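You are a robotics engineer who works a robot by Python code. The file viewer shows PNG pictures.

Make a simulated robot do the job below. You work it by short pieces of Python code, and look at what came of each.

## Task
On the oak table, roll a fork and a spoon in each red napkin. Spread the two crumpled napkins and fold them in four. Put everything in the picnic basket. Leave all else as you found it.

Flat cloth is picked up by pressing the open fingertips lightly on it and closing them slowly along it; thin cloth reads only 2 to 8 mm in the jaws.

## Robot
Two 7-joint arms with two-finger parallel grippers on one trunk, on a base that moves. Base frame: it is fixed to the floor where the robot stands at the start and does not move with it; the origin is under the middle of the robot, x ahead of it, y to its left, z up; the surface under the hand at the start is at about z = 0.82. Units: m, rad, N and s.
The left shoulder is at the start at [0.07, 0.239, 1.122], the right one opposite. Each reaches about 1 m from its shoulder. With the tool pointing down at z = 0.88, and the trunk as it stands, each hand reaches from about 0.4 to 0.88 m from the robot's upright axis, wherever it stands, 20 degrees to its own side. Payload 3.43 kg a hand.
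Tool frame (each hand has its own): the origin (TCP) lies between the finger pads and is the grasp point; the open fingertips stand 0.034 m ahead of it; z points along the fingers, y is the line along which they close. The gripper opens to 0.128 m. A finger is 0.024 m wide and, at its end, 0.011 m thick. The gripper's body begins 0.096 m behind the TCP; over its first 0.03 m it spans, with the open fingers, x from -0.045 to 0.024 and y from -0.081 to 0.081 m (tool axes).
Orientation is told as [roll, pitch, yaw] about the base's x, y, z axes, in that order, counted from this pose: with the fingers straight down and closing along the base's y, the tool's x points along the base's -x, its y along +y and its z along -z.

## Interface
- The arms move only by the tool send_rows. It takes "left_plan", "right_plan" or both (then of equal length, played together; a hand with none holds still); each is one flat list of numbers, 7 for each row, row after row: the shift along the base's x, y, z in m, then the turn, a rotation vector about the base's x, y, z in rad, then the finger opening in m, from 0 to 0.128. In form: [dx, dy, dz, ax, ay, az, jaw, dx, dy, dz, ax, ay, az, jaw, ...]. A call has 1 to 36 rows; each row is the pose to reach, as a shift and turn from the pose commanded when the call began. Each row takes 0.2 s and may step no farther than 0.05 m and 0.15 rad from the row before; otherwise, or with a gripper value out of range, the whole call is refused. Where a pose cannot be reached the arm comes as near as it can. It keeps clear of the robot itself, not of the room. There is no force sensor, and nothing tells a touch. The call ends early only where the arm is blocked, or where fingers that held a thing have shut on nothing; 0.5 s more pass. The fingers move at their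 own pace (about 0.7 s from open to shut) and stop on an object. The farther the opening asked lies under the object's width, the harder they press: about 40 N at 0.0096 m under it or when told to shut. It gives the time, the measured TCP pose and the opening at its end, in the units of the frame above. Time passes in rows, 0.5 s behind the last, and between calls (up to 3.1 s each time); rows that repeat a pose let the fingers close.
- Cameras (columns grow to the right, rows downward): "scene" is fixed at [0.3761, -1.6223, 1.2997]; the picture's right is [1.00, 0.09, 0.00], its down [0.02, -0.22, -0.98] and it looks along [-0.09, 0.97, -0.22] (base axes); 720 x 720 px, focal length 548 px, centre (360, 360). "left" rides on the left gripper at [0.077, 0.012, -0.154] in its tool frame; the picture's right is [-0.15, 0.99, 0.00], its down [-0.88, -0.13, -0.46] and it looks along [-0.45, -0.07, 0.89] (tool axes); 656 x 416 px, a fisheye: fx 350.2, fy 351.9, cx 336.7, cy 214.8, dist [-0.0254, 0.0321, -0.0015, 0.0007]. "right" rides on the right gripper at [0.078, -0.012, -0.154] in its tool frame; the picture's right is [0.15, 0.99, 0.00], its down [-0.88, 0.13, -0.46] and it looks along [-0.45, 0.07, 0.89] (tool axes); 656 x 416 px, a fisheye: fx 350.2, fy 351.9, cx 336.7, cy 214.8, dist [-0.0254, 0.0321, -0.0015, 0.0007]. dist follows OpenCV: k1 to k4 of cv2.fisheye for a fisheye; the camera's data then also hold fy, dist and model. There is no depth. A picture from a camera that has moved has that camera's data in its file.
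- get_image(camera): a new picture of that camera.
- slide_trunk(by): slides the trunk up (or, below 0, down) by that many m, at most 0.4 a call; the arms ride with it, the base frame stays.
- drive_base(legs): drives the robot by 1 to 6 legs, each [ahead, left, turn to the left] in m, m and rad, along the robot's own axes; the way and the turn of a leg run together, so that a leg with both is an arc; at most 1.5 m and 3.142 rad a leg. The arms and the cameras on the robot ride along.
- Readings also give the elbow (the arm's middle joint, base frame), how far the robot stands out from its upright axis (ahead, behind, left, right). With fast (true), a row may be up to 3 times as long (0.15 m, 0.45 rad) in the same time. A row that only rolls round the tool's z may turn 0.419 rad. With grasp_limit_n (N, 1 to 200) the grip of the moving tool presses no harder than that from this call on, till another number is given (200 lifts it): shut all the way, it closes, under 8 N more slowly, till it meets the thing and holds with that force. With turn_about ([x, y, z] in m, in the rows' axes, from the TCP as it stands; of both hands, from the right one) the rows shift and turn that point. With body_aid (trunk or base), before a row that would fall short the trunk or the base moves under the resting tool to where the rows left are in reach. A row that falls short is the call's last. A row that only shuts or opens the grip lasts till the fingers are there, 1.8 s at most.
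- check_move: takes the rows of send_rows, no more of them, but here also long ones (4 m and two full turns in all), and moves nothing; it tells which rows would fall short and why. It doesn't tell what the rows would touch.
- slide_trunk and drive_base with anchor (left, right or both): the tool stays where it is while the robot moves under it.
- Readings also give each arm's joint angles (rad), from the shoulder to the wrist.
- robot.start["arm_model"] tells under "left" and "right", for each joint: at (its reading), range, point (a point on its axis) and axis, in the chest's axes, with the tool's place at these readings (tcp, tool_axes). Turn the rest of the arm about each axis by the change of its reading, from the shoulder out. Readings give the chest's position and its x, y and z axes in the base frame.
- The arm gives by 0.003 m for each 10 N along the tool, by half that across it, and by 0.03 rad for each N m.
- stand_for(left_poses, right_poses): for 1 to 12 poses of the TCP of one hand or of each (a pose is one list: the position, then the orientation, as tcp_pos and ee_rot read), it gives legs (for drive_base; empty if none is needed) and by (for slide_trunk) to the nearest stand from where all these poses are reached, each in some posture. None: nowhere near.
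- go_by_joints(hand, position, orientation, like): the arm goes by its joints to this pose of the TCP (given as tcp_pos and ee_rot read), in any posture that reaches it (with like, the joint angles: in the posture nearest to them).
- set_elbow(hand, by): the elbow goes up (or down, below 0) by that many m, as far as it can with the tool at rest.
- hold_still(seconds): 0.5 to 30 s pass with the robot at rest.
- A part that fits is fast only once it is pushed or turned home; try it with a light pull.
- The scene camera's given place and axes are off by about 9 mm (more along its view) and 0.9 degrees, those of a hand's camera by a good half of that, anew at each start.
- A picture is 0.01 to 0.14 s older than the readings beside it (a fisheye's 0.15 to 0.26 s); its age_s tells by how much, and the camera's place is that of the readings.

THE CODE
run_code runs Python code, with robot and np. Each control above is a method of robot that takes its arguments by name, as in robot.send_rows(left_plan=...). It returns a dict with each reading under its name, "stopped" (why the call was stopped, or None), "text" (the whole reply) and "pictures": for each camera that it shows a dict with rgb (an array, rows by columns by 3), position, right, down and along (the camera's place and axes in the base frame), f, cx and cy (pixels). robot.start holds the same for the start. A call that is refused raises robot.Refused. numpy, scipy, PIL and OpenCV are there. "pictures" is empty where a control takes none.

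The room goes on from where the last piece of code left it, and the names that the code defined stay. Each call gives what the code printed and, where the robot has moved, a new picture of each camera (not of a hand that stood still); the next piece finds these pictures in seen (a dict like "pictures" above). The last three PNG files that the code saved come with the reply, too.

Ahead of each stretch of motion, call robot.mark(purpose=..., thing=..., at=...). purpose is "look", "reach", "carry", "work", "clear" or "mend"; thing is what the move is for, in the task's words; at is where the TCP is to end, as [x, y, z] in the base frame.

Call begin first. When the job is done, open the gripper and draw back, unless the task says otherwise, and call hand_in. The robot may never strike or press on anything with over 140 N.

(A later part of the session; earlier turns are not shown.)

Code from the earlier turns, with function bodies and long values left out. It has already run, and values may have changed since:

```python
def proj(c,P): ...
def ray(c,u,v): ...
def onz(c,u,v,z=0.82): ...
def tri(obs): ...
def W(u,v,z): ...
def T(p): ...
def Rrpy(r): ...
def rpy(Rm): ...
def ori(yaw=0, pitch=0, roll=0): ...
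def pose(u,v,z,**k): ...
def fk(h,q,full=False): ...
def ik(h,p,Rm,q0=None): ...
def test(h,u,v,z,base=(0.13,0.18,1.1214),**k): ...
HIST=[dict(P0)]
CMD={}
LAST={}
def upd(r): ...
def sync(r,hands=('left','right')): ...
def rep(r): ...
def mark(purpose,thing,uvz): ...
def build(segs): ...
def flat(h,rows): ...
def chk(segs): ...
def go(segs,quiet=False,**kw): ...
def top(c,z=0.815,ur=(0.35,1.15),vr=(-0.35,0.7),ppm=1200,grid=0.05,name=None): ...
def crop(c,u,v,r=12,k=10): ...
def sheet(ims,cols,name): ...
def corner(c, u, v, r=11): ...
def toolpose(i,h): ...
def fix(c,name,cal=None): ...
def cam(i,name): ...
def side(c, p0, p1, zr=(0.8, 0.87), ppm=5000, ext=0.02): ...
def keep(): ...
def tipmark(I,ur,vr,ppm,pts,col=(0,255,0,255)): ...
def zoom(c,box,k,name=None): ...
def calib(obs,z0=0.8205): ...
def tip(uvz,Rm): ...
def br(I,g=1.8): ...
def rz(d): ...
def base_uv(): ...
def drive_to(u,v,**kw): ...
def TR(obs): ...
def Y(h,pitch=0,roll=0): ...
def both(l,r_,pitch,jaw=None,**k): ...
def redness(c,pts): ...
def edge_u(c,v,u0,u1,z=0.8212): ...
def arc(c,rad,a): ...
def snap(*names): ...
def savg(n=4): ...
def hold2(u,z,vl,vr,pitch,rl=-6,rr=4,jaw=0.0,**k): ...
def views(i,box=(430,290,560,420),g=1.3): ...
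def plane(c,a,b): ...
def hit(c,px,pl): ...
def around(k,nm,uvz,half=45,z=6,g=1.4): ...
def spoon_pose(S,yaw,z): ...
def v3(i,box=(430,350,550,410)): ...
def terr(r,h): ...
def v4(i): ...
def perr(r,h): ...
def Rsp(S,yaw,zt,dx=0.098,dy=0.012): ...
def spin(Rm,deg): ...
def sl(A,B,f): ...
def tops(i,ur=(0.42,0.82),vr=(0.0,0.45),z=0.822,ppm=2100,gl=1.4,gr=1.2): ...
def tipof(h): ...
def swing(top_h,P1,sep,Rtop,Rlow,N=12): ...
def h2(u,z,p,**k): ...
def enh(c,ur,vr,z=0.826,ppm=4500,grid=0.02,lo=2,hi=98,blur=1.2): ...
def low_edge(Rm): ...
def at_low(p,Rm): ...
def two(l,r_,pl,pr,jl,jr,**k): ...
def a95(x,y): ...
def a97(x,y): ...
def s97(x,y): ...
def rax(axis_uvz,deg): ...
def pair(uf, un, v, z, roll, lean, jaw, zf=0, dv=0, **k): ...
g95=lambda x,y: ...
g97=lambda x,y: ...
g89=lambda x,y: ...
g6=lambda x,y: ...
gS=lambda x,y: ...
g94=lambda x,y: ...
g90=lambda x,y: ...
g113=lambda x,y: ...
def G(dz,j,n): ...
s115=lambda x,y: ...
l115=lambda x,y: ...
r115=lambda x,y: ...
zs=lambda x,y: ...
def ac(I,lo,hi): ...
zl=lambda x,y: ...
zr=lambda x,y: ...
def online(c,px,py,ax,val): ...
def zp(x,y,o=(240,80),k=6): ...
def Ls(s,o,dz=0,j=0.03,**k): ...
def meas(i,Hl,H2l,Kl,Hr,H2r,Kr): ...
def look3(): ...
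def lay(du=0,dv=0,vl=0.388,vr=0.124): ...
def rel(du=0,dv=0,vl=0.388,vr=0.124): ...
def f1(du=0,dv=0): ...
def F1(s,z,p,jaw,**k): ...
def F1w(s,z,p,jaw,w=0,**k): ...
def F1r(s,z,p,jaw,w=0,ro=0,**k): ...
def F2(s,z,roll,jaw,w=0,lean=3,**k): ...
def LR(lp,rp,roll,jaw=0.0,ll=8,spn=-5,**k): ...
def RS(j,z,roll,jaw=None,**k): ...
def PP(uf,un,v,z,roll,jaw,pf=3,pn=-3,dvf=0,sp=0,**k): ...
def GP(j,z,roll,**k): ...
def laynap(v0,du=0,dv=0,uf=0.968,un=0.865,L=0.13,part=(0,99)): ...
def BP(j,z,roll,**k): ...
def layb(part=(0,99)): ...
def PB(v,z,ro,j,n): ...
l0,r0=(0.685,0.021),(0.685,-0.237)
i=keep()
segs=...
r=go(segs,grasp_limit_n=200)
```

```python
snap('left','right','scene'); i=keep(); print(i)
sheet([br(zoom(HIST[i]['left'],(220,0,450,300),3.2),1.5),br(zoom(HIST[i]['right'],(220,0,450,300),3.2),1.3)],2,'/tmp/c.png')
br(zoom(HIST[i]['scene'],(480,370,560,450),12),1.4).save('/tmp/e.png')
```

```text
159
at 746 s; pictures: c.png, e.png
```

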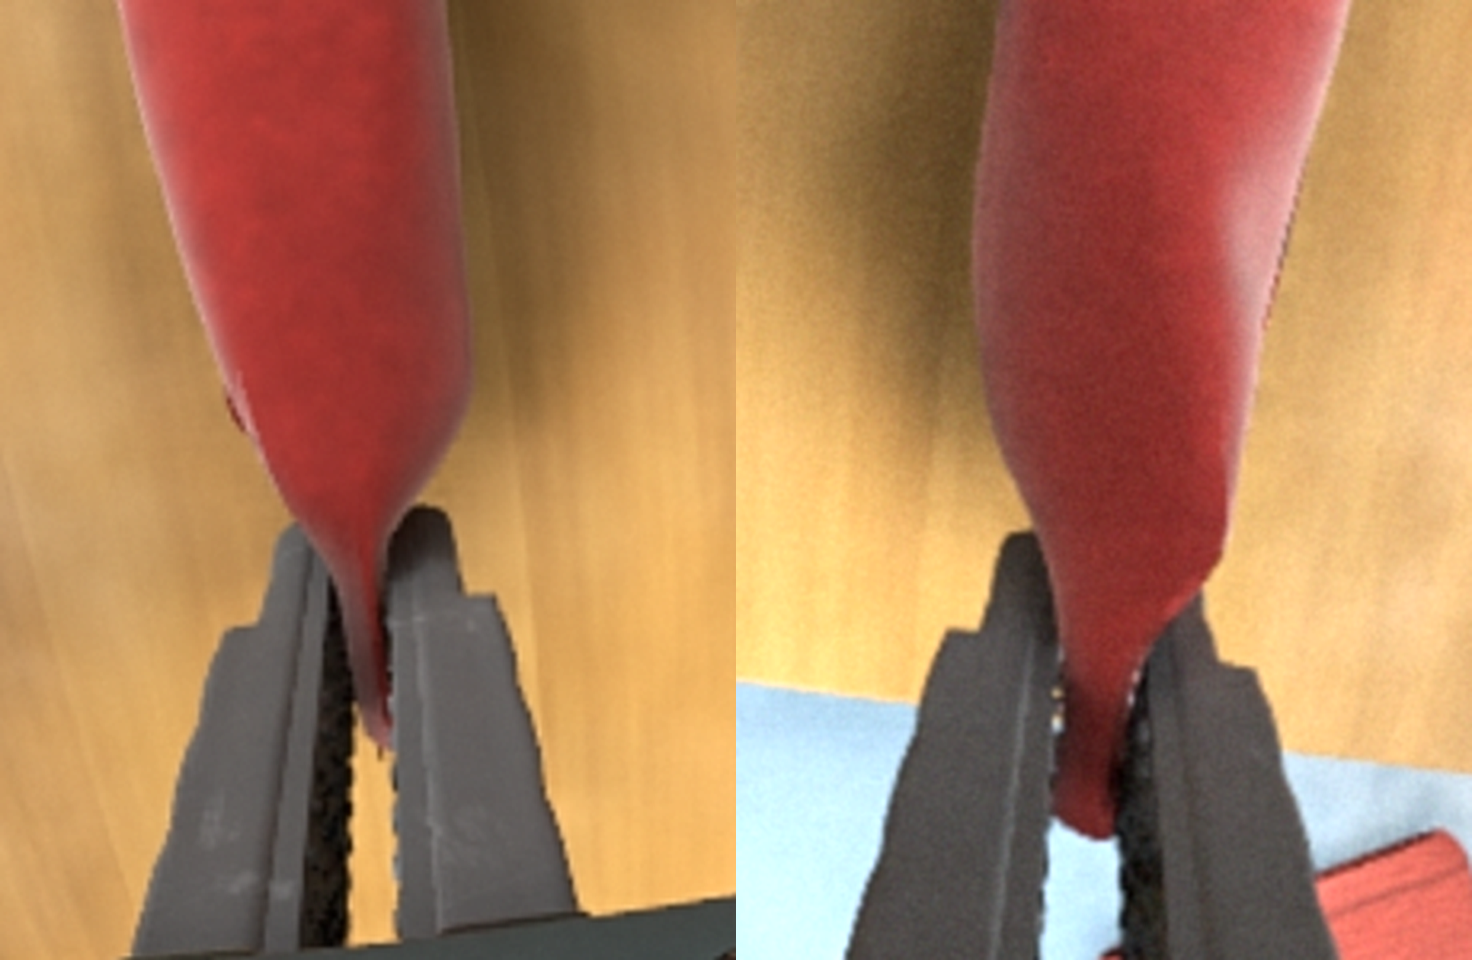

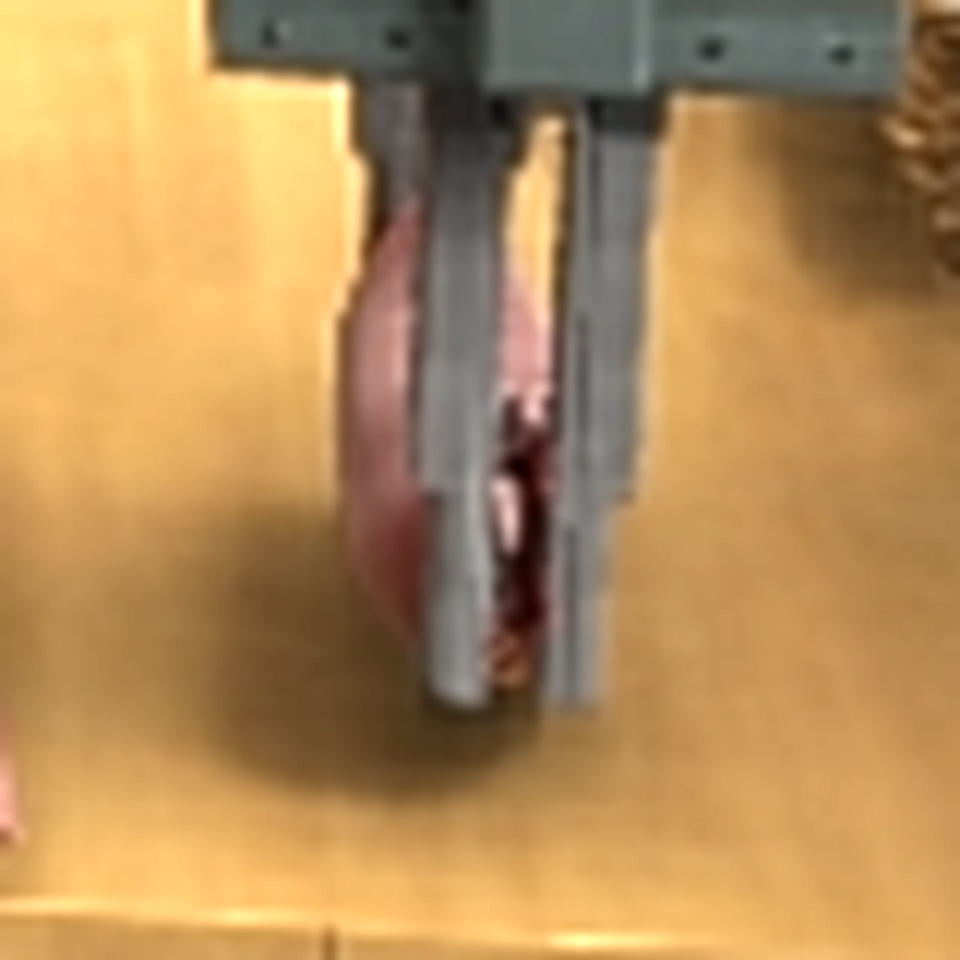

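```python
import inspect
print(CMD)
print(tipof('left'),tipof('right'),base_uv())
print(LAST['text'][:1500])
snap('left','right','scene'); i=keep(); print(i)
from PIL import Image
for n in ['left','right','scene']:
    Image.fromarray(cam(i,n)['rgb']).save(f'/tmp/now_{n}.png')
```

```text
{'left': [array([ 0.68211605, -0.06620947,  0.889     ]), array([[-0.12706461, -0.99189444,  0.        ],
       [-0.99189444,  0.12706461,  0.        ],
       [ 0.        ,  0.        , -1.        ]]), 0.0], 'right': [array([ 0.64933338, -0.32211824,  0.889     ]), array([[ 0.12706461,  0.99189444,  0.        ],
       [ 0.99189444, -0.12706461,  0.        ],
       [ 0.        ,  0.        , -1.        ]]), 0.0]}
[0.685 0.021 0.855] [ 0.685 -0.237  0.855] (array([ 0.09060918, -0.10604635]), -0.114)
clock: 743.4
left_tcp_pos: [0.6828, -0.0661, 0.8891]
left_ee_rot: [0.003, 0.0, 1.445]
left_grip_width: 0.0076
left_joint angles: [1.604, 0.475, -1.939, 1.74, -1.604, 1.216, -0.318]
left_elbow: [0.586, 0.238, 1.246]
right_tcp_pos: [0.6505, -0.3217, 0.8887]
right_ee_rot: [0.004, 0.0, -1.696]
right_grip_width: 0.0099
right_joint angles: [1.569, 0.539, -1.89, 1.777, -1.648, 1.255, -0.307]
right_elbow: [0.48, -0.597, 1.234]
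left joints allow a turn about the tool's z of: [2.618, -3.316]
right joints allow a turn about the tool's z of: [3.316, -2.618]
trunk travel left (down, up): [-0.725, 0.215]
robot x, y, heading: [0.0764, -0.1167, -0.114]
stands out: [0.66, 0.3, 0.49, 0.51]
chest position: [0.0839, -0.1169, 1.2441]
chest axes: [[0.9938, -0.1113, -0.0048], [0.1113, 0.9938, 0.0001], [0.0047, -0.0007, 1.0]]
160
at 750 s; pictures: now_left.png, now_right.png, now_scene.png
```

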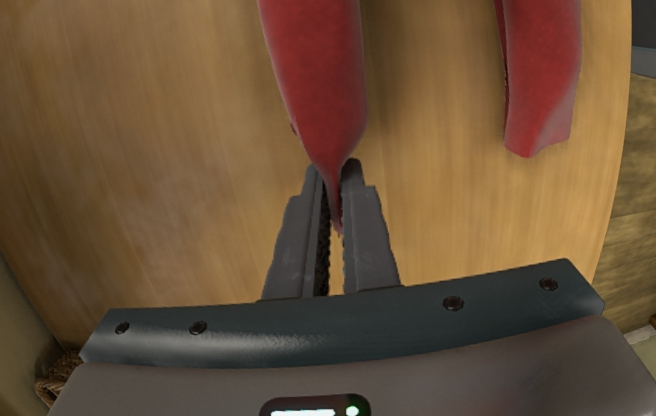

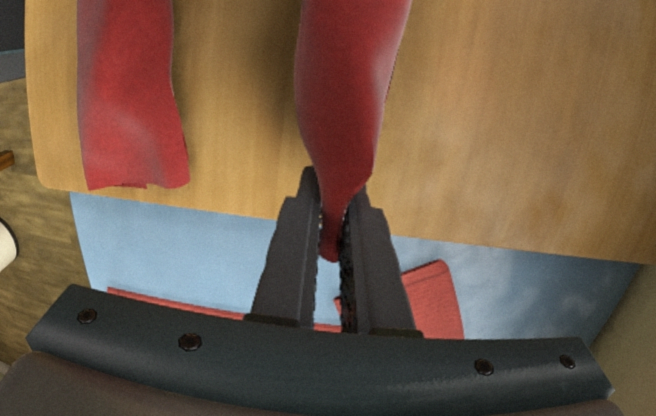

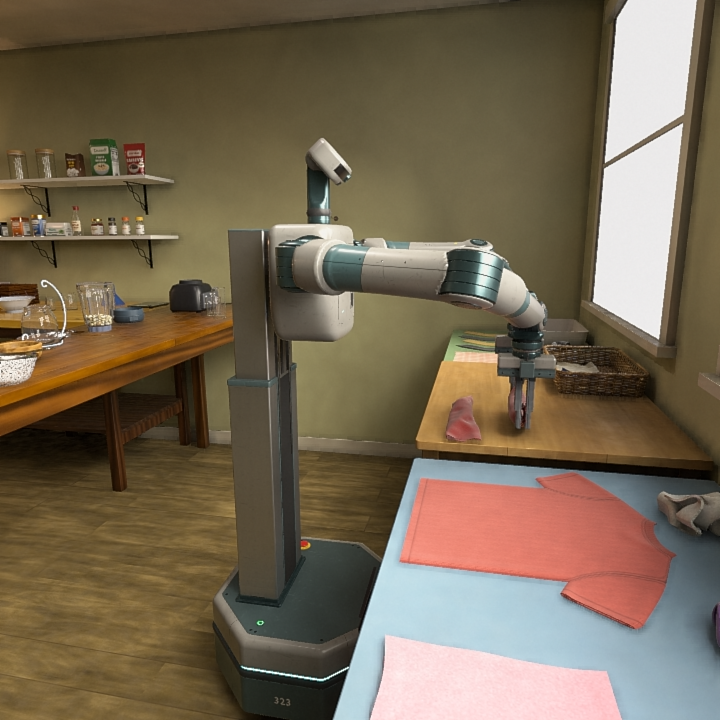

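```python
segs=[both((0.685,0.035,0.90),(0.685,-0.223,0.90),0,0.0,n=3),
      both((0.685,0.09,0.96),(0.685,-0.168,0.96),0,0.0,n=4),
      both((0.685,0.209,0.995),(0.685,-0.049,0.995),0,0.0,n=6)]
c=chk(segs)
if 'every row' in c['text']:
    mark('carry','rolled red napkin with fork and spoon',(0.955,0.555,0.88))
    r=go(segs)
```

```text
13 rows: every row is in reach
t 756.2 stopped: None
left uvz [0.6851 0.2096 1.0288] err mm [ 0.1  0.6 -0.2] rot err [-0.002  0.003  0.002] jaw 0.0076 q [ 1.84  0.87 -1.89  1.82 -1.43  1.42 -0.68]
right uvz [ 0.6864 -0.0474  1.0288] err mm [ 1.4  1.6 -0.2] rot err [-0.002 -0.004  0.002] jaw 0.0099 q [ 1.73  0.16 -1.74  1.56 -1.42  1.44 -0.18]
at 756 s; pictures: scene, right, left
```

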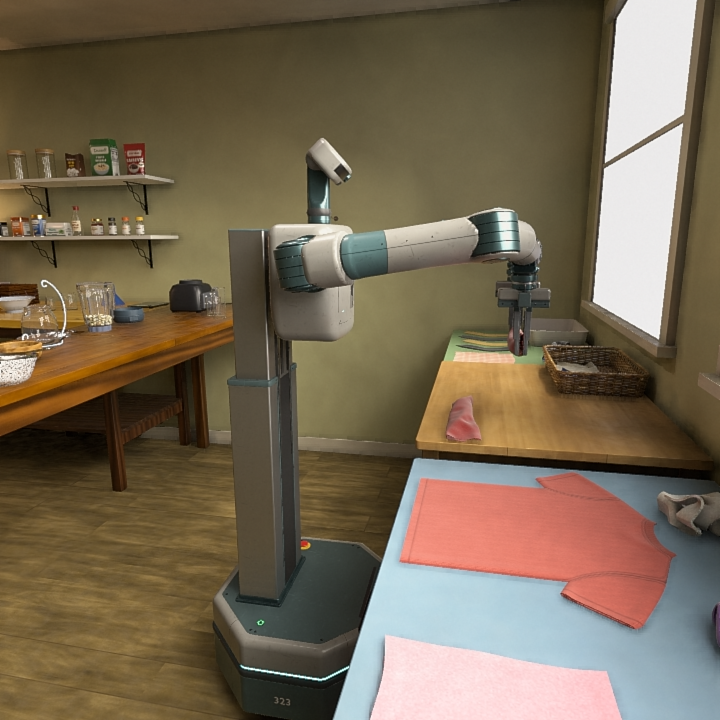

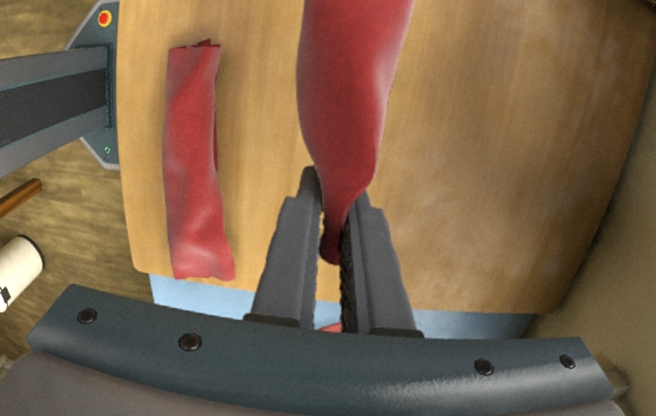

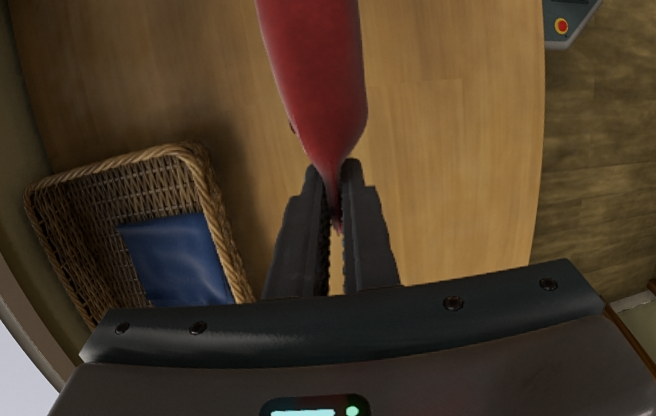

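```python
r=drive_to(0.30,0.24)
print(tipof('left'),tipof('right'))
```

```text
t 787.5 stopped: None
left uvz [0.8993 0.5562 1.0284] err mm [0. 0. 0.] rot err [0. 0. 0.] jaw 0.0076 q [ 1.84  0.87 -1.89  1.81 -1.43  1.42 -0.68]
right uvz [0.8986 0.2991 1.0288] err mm [0. 0. 0.] rot err [0. 0. 0.] jaw 0.0099 q [ 1.73  0.16 -1.73  1.56 -1.42  1.44 -0.18]
base (array([0.30537156, 0.24478605]), -0.12)
[0.89921672 0.55618007 0.99440015] [0.89867996 0.29903349 0.99480022]
at 788 s; pictures: scene, right, left
```

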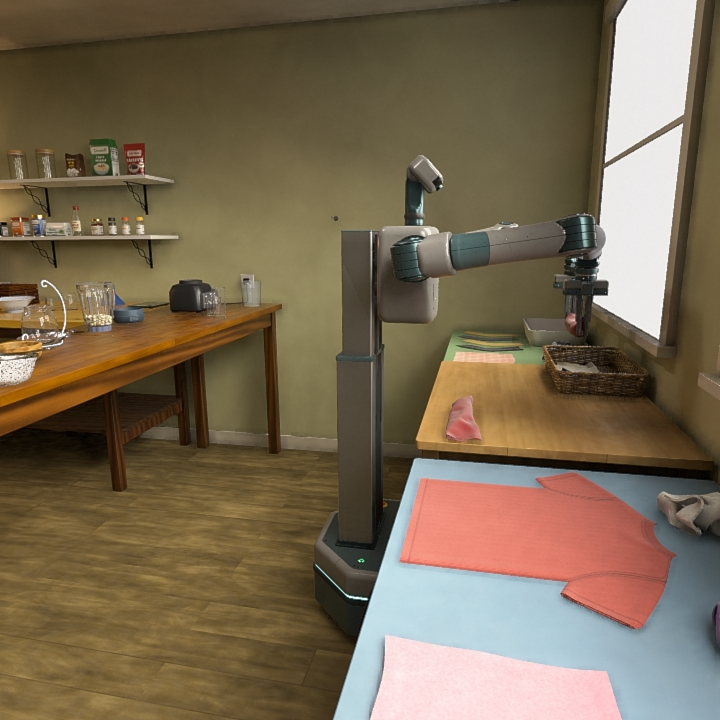

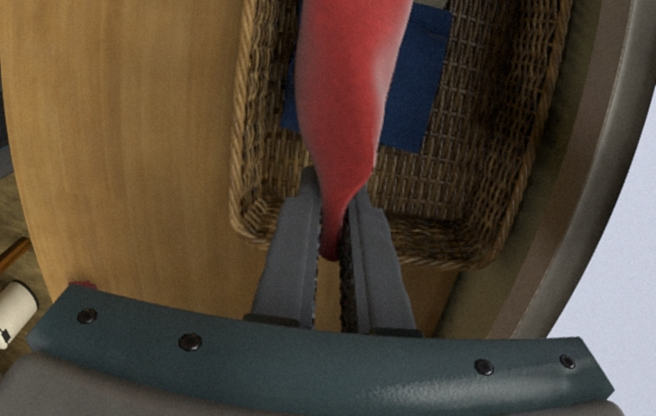

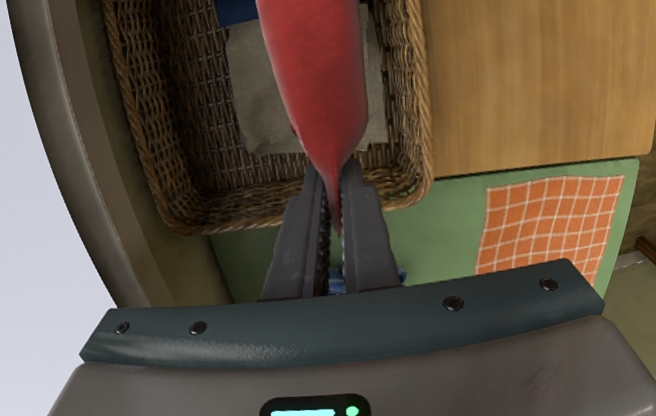

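```python
snap('left','right','scene'); i=keep(); print(i)
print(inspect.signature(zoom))
S=Image.fromarray(cam(i,'scene')['rgb']).crop((520,260,680,410)).resize((1120,1050),Image.LANCZOS); S.save('/tmp/a.png')
tops(i,ur=(0.78,1.12),vr=(0.15,0.67),z=0.835,ppm=1700,gl=2,gr=2)
```

```text
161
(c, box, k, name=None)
at 791 s; pictures: a.png, b.png
```

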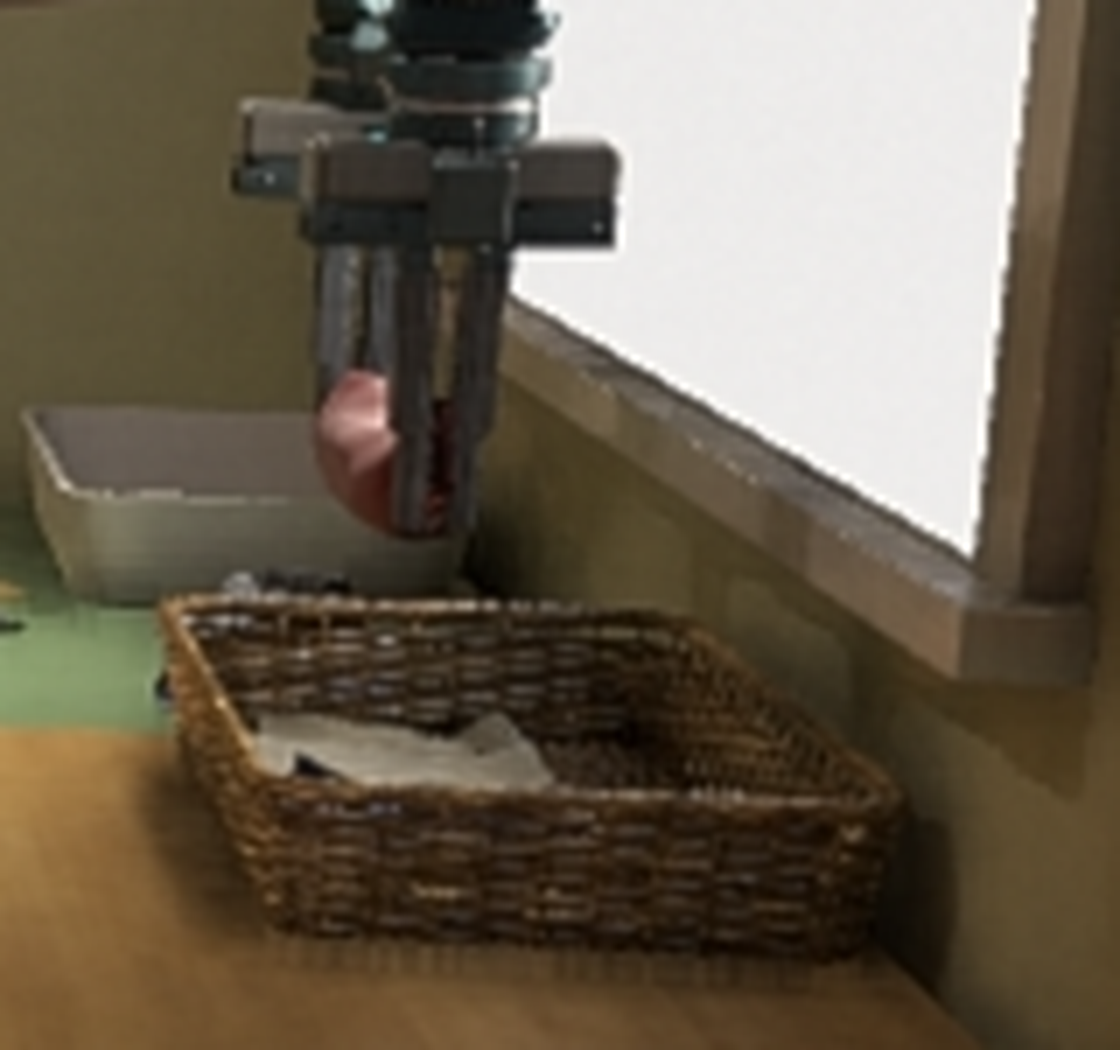

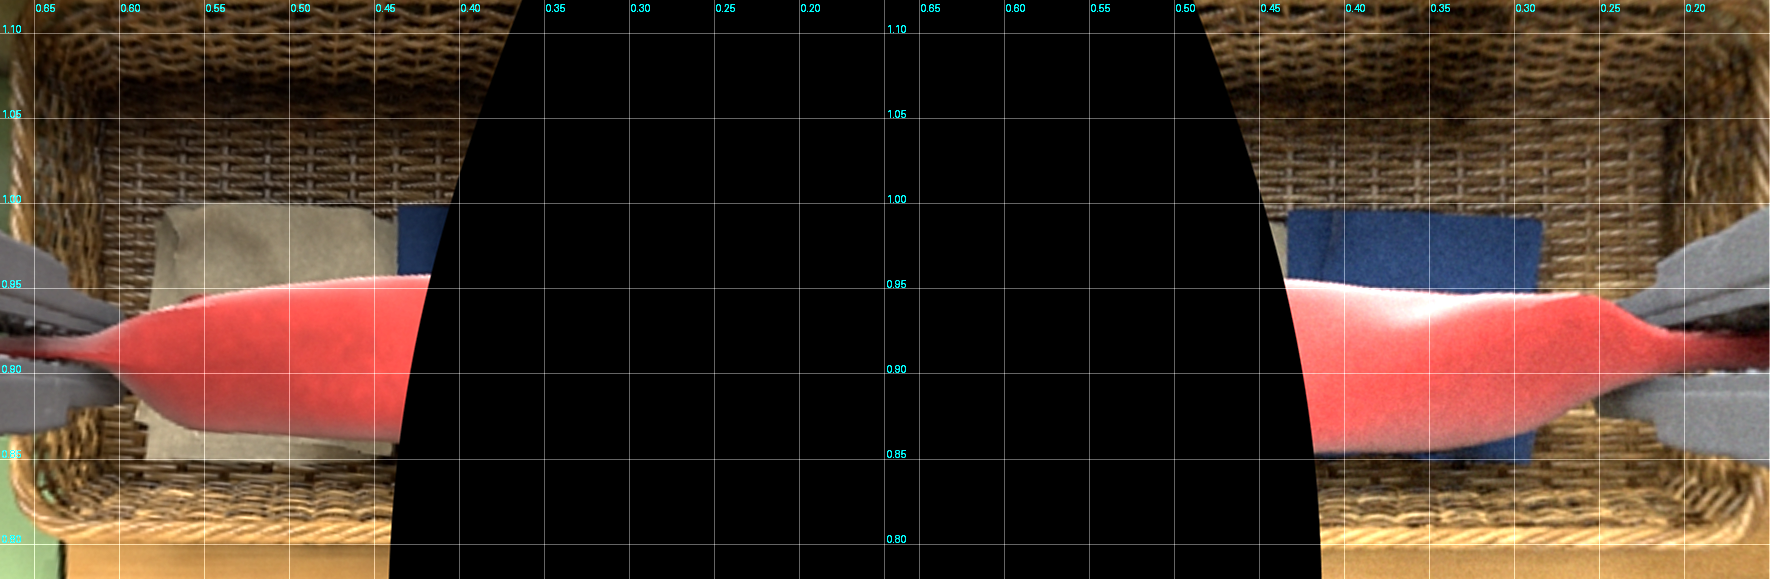

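```python
vl,vr_=0.550,0.293
segs=[both((0.945,vl+0.002,0.945),(0.945,vr_+0.002,0.945),-2,0.0,n=3),
      both((0.962,vl,0.885),(0.962,vr_,0.885),-4,0.0,n=3),
      both((0.960,vl,0.846),(0.960,vr_,0.843),-4,0.0,n=4)]
c=chk(segs)
if 'every row' in c['text']:
    mark('carry','rolled red napkin with fork and spoon',(0.958,vl,0.88))
    r=go(segs)
```

```text
10 rows: every row is in reach
t 797.9 stopped: None
left uvz [0.9577 0.5491 0.8805] err mm [ 0.1 -0.9  0.6] rot err [-0.002 -0.002 -0.003] jaw 0.0076 q [ 1.59  0.76 -1.94  1.61 -1.63  1.16 -0.71]
right uvz [0.9576 0.2915 0.8764] err mm [-0.  -1.5 -0.5] rot err [ 0.002 -0.003 -0.002] jaw 0.0099 q [ 1.52  0.11 -1.85  1.35 -1.64  1.25 -0.29]
at 798 s; pictures: scene, right, left
```

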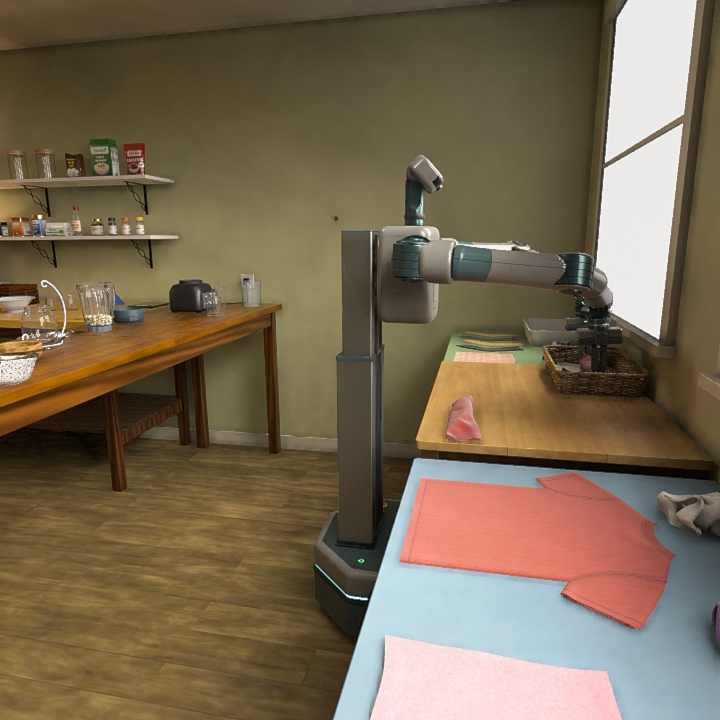

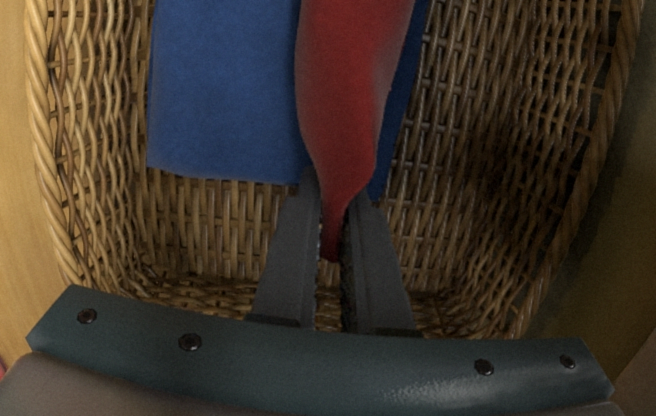

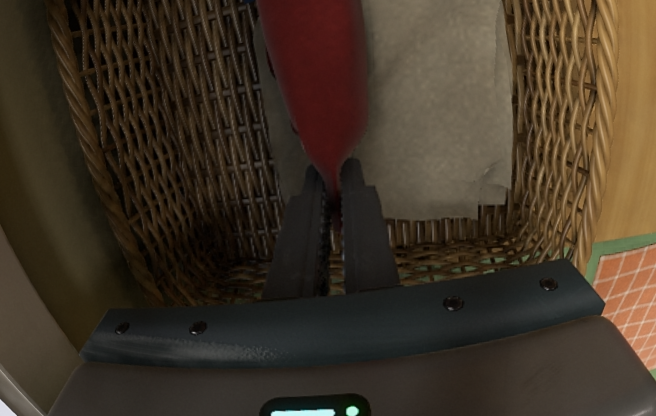

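```python
segs=[both((0.961,vl,0.842),(0.961,vr_,0.838),-4,0.0,n=2),
      both((0.961,vl,0.843),(0.961,vr_,0.839),-4,0.03,n=2),
      both((0.961,vl+0.002,0.846),(0.961,vr_-0.002,0.842),-4,0.06,n=3)]
mark('clear','rolled red napkin with fork and spoon',(0.958,vl,0.88))
r=go(segs)
```

```text
t 800.6 stopped: None
left uvz [0.9589 0.5503 0.8802] err mm [ 0.3 -1.7  0.3] rot err [ 0.003  0.004 -0.003] jaw 0.0597 q [ 1.59  0.75 -1.94  1.6  -1.63  1.17 -0.72]
right uvz [0.9586 0.2896 0.8757] err mm [-0.1 -1.4 -0.2] rot err [-0.003 -0.     0.   ] jaw 0.0601 q [ 1.52  0.11 -1.85  1.35 -1.64  1.26 -0.3 ]
at 801 s; pictures: scene, right, left
```

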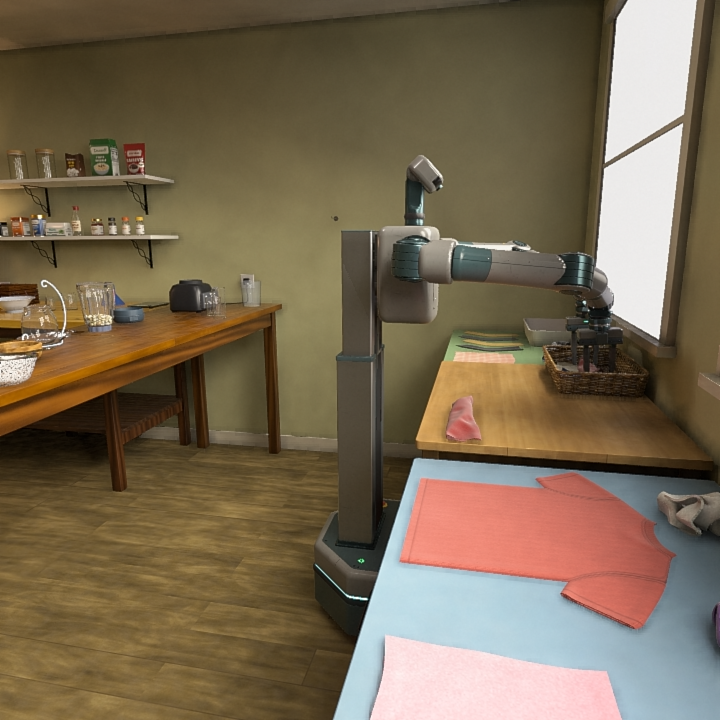

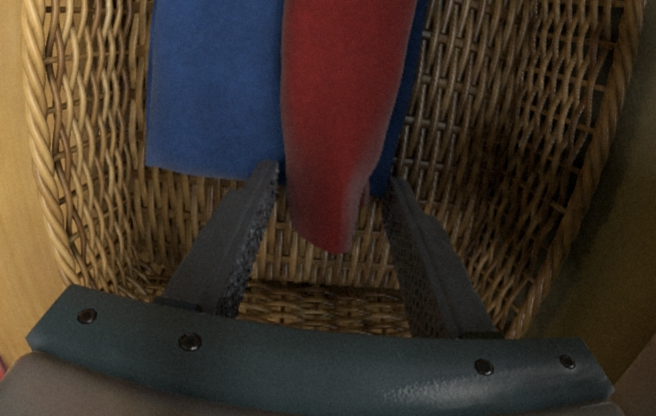

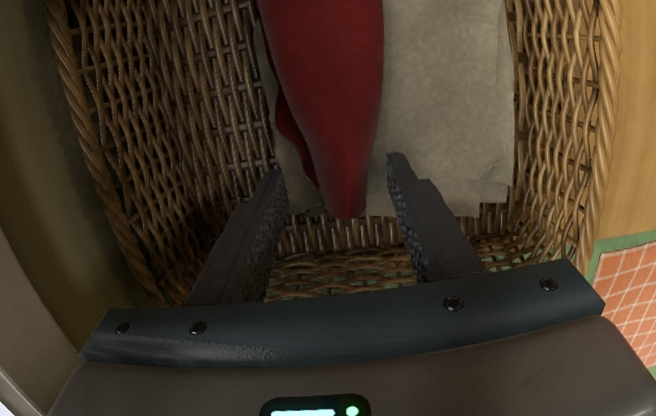

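```python
segs=[both((0.958,vl+0.004,0.90),(0.958,vr_-0.004,0.90),-4,0.066,n=3),
      both((0.90,0.52,0.985),(0.90,0.263,0.985),0,0.085,n=4)]
c=chk(segs)
if 'every row' in c['text']:
    mark('clear','rolled red napkin with fork and spoon',(0.90,0.52,1.02))
    r=go(segs)
```

```text
7 rows: every row is in reach
t 802.8 stopped: None
left uvz [0.9009 0.5192 1.0189] err mm [ 0.9 -0.8 -0.1] rot err [-0.    -0.002 -0.003] jaw 0.0848 q [ 1.81  0.8  -1.88  1.83 -1.45  1.4  -0.6 ]
right uvz [0.8998 0.2619 1.019 ] err mm [-0.2 -1.1  0. ] rot err [-0.002 -0.     0.   ] jaw 0.0851 q [ 1.72  0.24 -1.74  1.63 -1.44  1.42 -0.19]
at 803 s; pictures: scene, right, left
```

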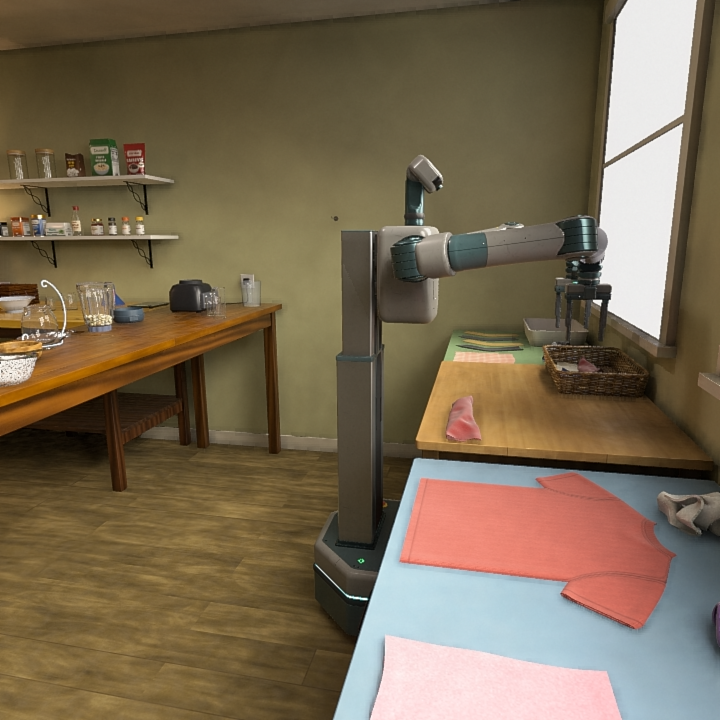

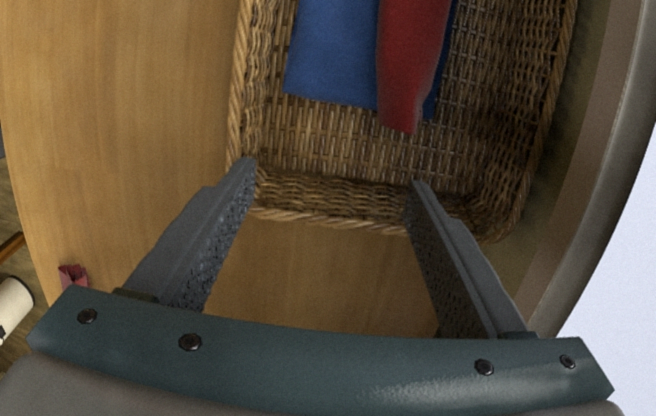

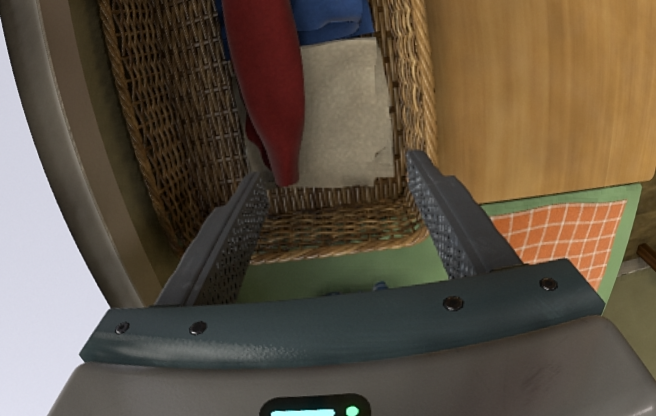

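```python
snap('left','right','scene'); i=keep(); print(i)
S=Image.fromarray(cam(i,'scene')['rgb']).crop((520,300,680,410)).resize((1120,770),Image.LANCZOS); S.save('/tmp/a.png')
tops(i,ur=(0.78,1.12),vr=(0.15,0.67),z=0.85,ppm=1700,gl=2,gr=2)
```

```text
162
at 803 s; pictures: a.png, b.png
```

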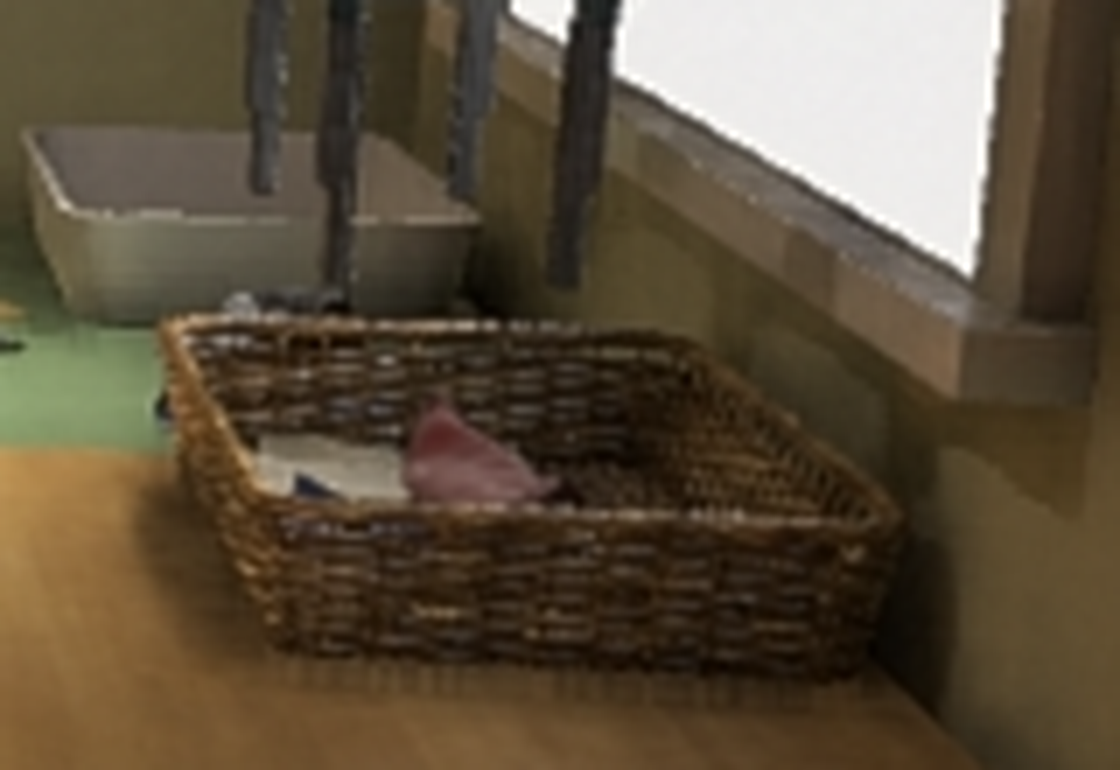

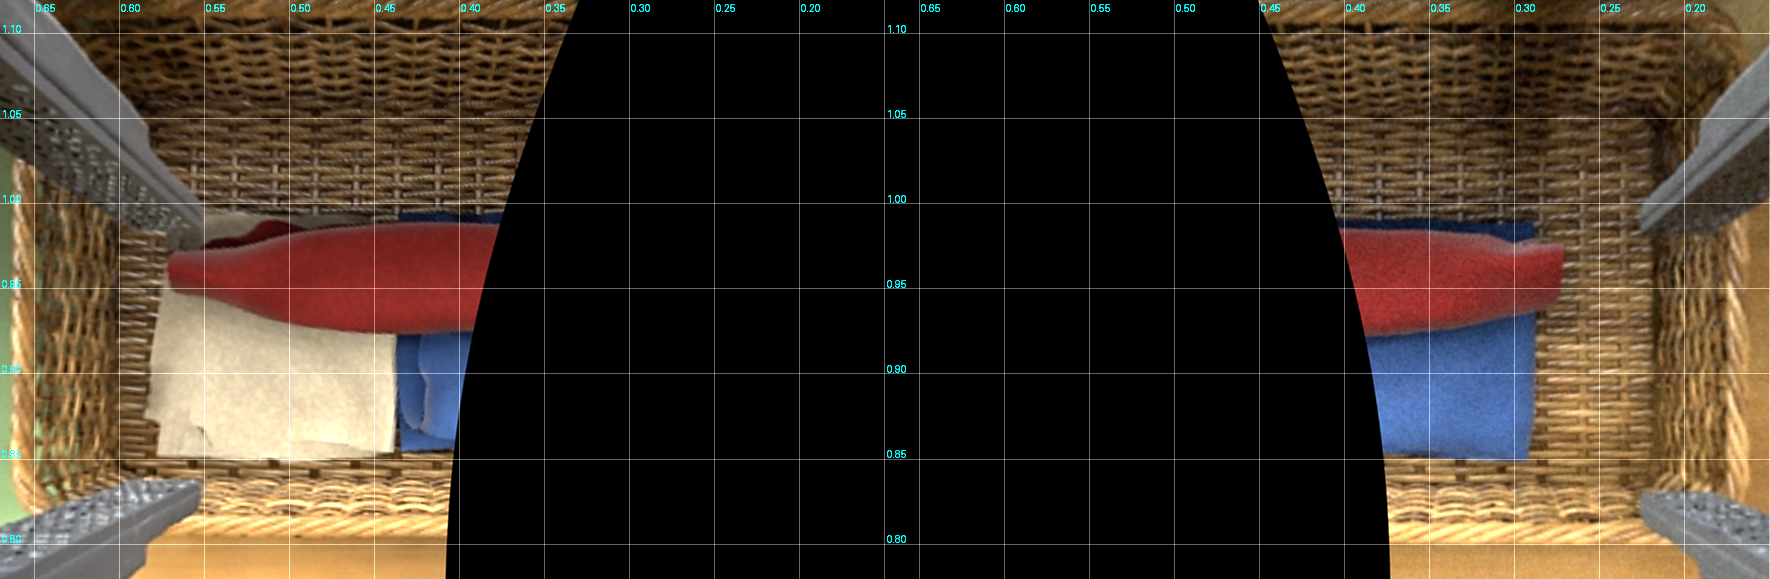

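```python
b0=base_uv()[0]
for bu,bv in [(0.10,0.06),(0.10,0.0),(0.09,-0.05),(0.09,-0.11)]:
    d=np.array([b0[0]-bu,b0[1]-bv,0])
    L=np.array([0.54,0.008,0.819])+d; R_=np.array([0.55,-0.247,0.819])+d
    up=np.array([0,0,0.08])
    segs=[both(L+up,R_+up,0,0.085),both(L,R_,0,0.085),both(L+[0.03,0.03,0.1],R_+[0.03,0.03,0.1],0,0.0),both((0.90,0.55,0.995),(0.90,0.293,0.995),0,0.0)]
    print(bu,bv,end=' '); chk(segs)
print(len(HIST))
tops(160,ur=(0.42,0.78),vr=(-0.33,0.10),z=0.835,ppm=2100)
```

```text
0.1 0.06 22 rows: every row is in reach
0.1 0.0 20 rows: every row is in reach
0.09 -0.05 18 rows: every row is in reach
0.09 -0.11 16 rows: every row is in reach
163
at 803 s; pictures: scene, b.png
```

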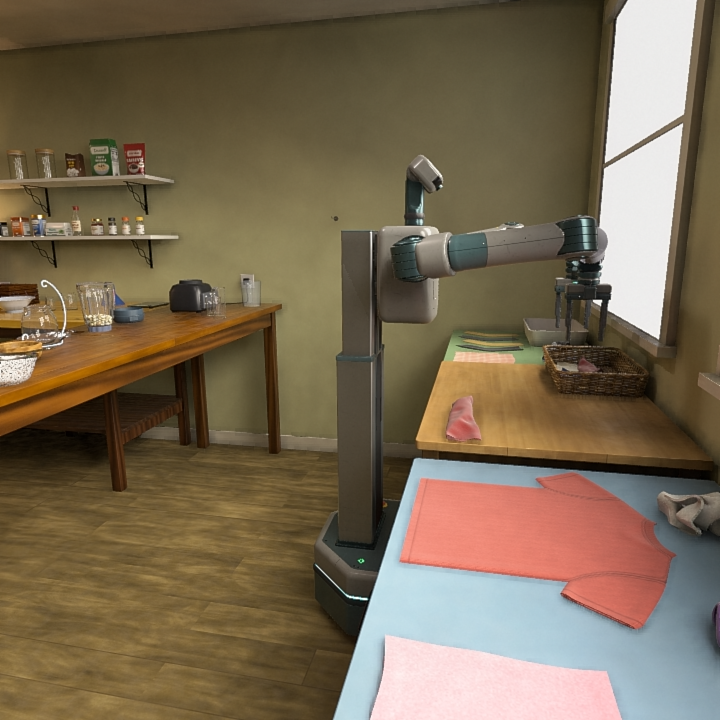

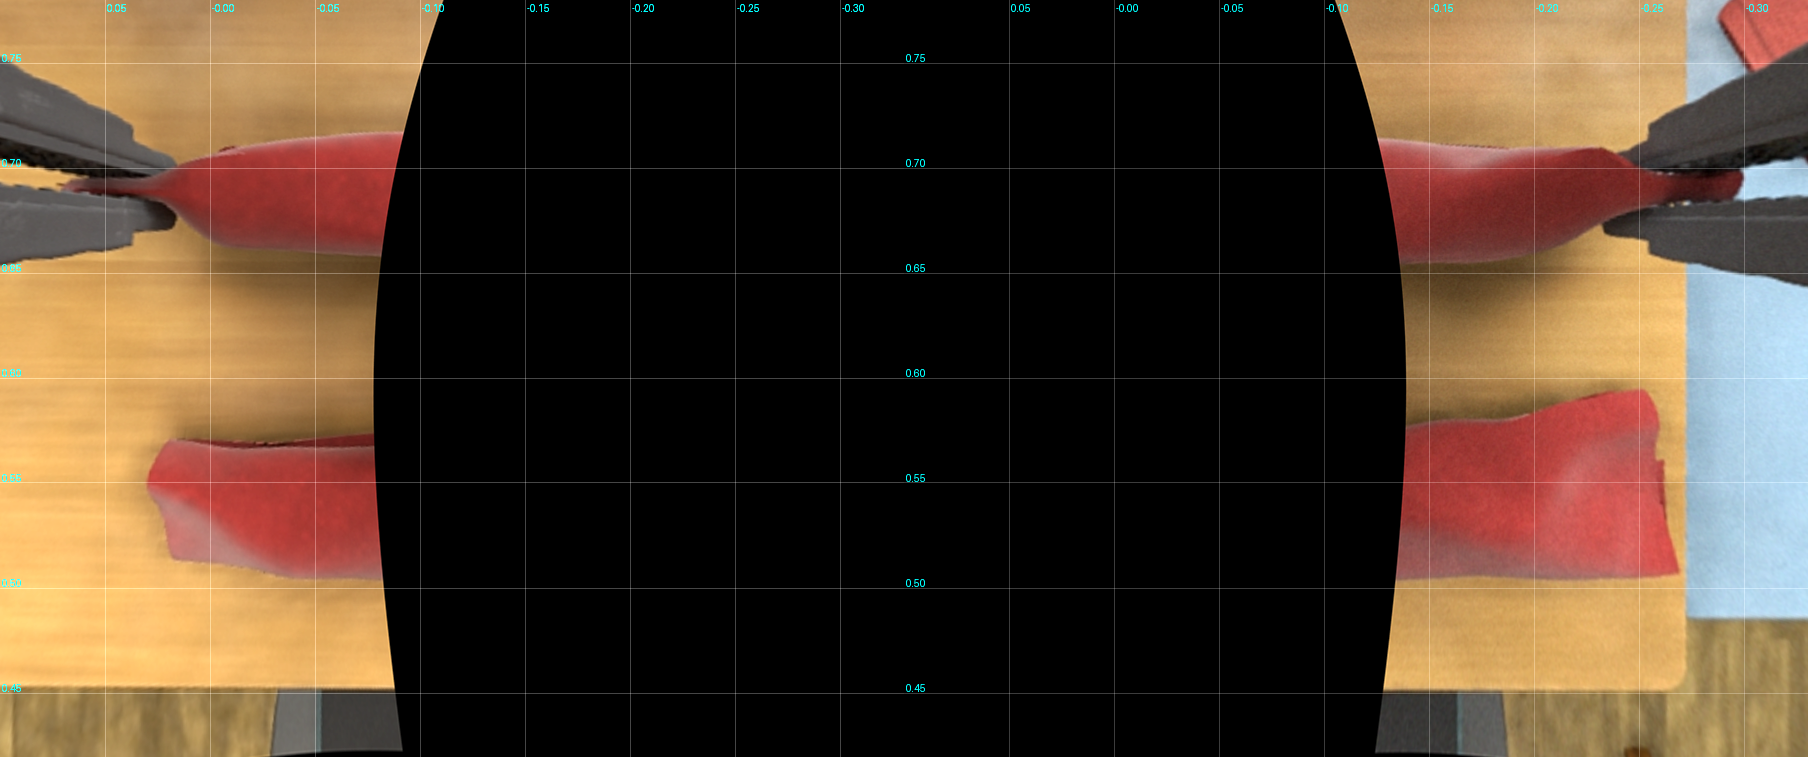

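```python
mark('reach','second rolled red napkin with fork and spoon',(0.541,0.008,0.853))
r=drive_to(0.10,0.02)
segs=[two((0.541,0.008,0.885),(0.550,-0.245,0.885),0,0,0.088,0.110)]
c=chk(segs)
if 'every row' in c['text'] and not r['stopped']:
    r=go(segs)
```

```text
t 805.8 stopped: None
left uvz [0.6963 0.2971 1.0197] err mm [0. 0. 0.] rot err [0. 0. 0.] jaw 0.0848 q [ 1.81  0.8  -1.88  1.83 -1.44  1.4  -0.6 ]
right uvz [0.6962 0.0401 1.0192] err mm [0. 0. 0.] rot err [0. 0. 0.] jaw 0.0851 q [ 1.72  0.24 -1.74  1.63 -1.44  1.42 -0.19]
base (array([0.10174907, 0.02341853]), -0.115)
8 rows: every row is in reach
t 808.8 stopped: None
left uvz [0.5409 0.0067 0.9187] err mm [-0.1 -1.3 -0.3] rot err [ 0.005 -0.    -0.   ] jaw 0.0878 q [ 1.63  0.21 -1.89  2.06 -1.67  1.28  0.28]
right uvz [ 0.55   -0.2464  0.9189] err mm [-0.  -1.4 -0.1] rot err [ 0.003 -0.003  0.003] jaw 0.1099 q [ 1.63  0.98 -1.94  2.3  -1.77  1.31 -0.22]
at 809 s; pictures: scene, right, left
```

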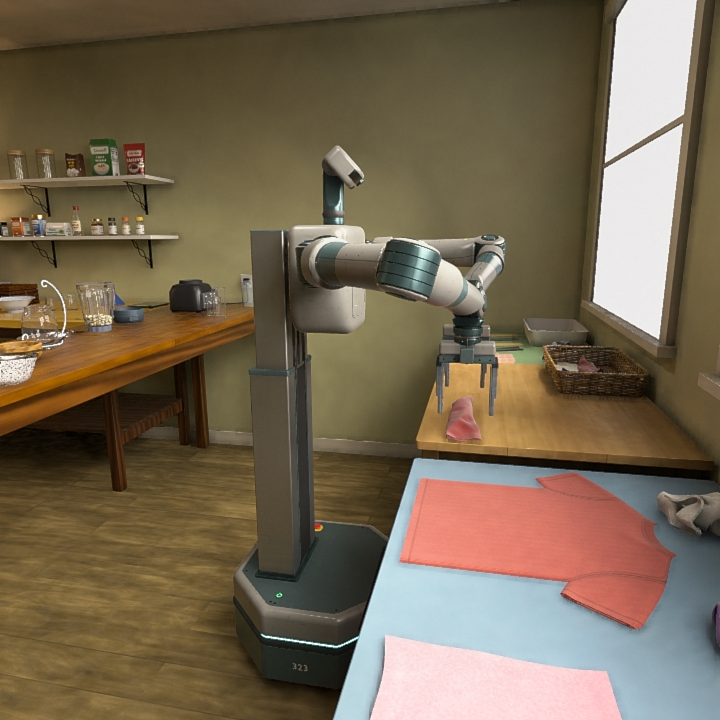

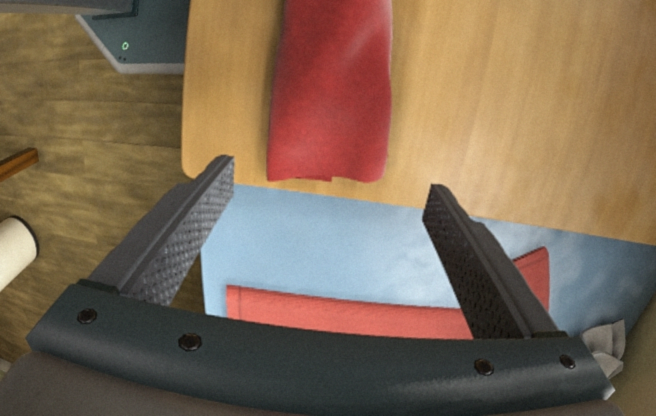

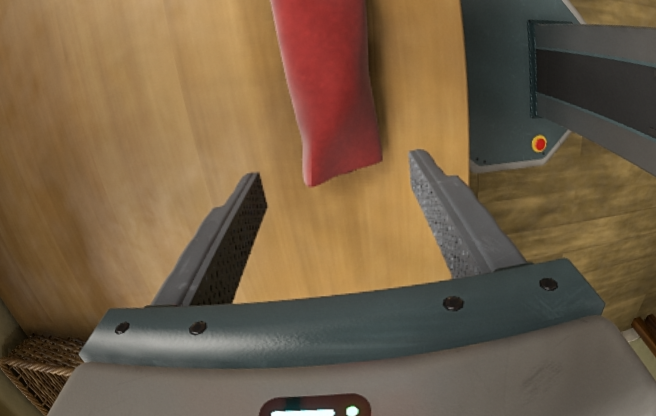

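```python
snap('left','right','scene'); i=keep(); print(i)
sheet([br(top(cam(i,'left'),0.825,(0.46,0.63),(-0.10,0.07),4500,0.01),1.3),br(top(cam(i,'right'),0.825,(0.46,0.63),(-0.31,-0.14),4500,0.01),1.2)],2,'/tmp/b.png')
```

```text
163
at 809 s; pictures: b.png
```

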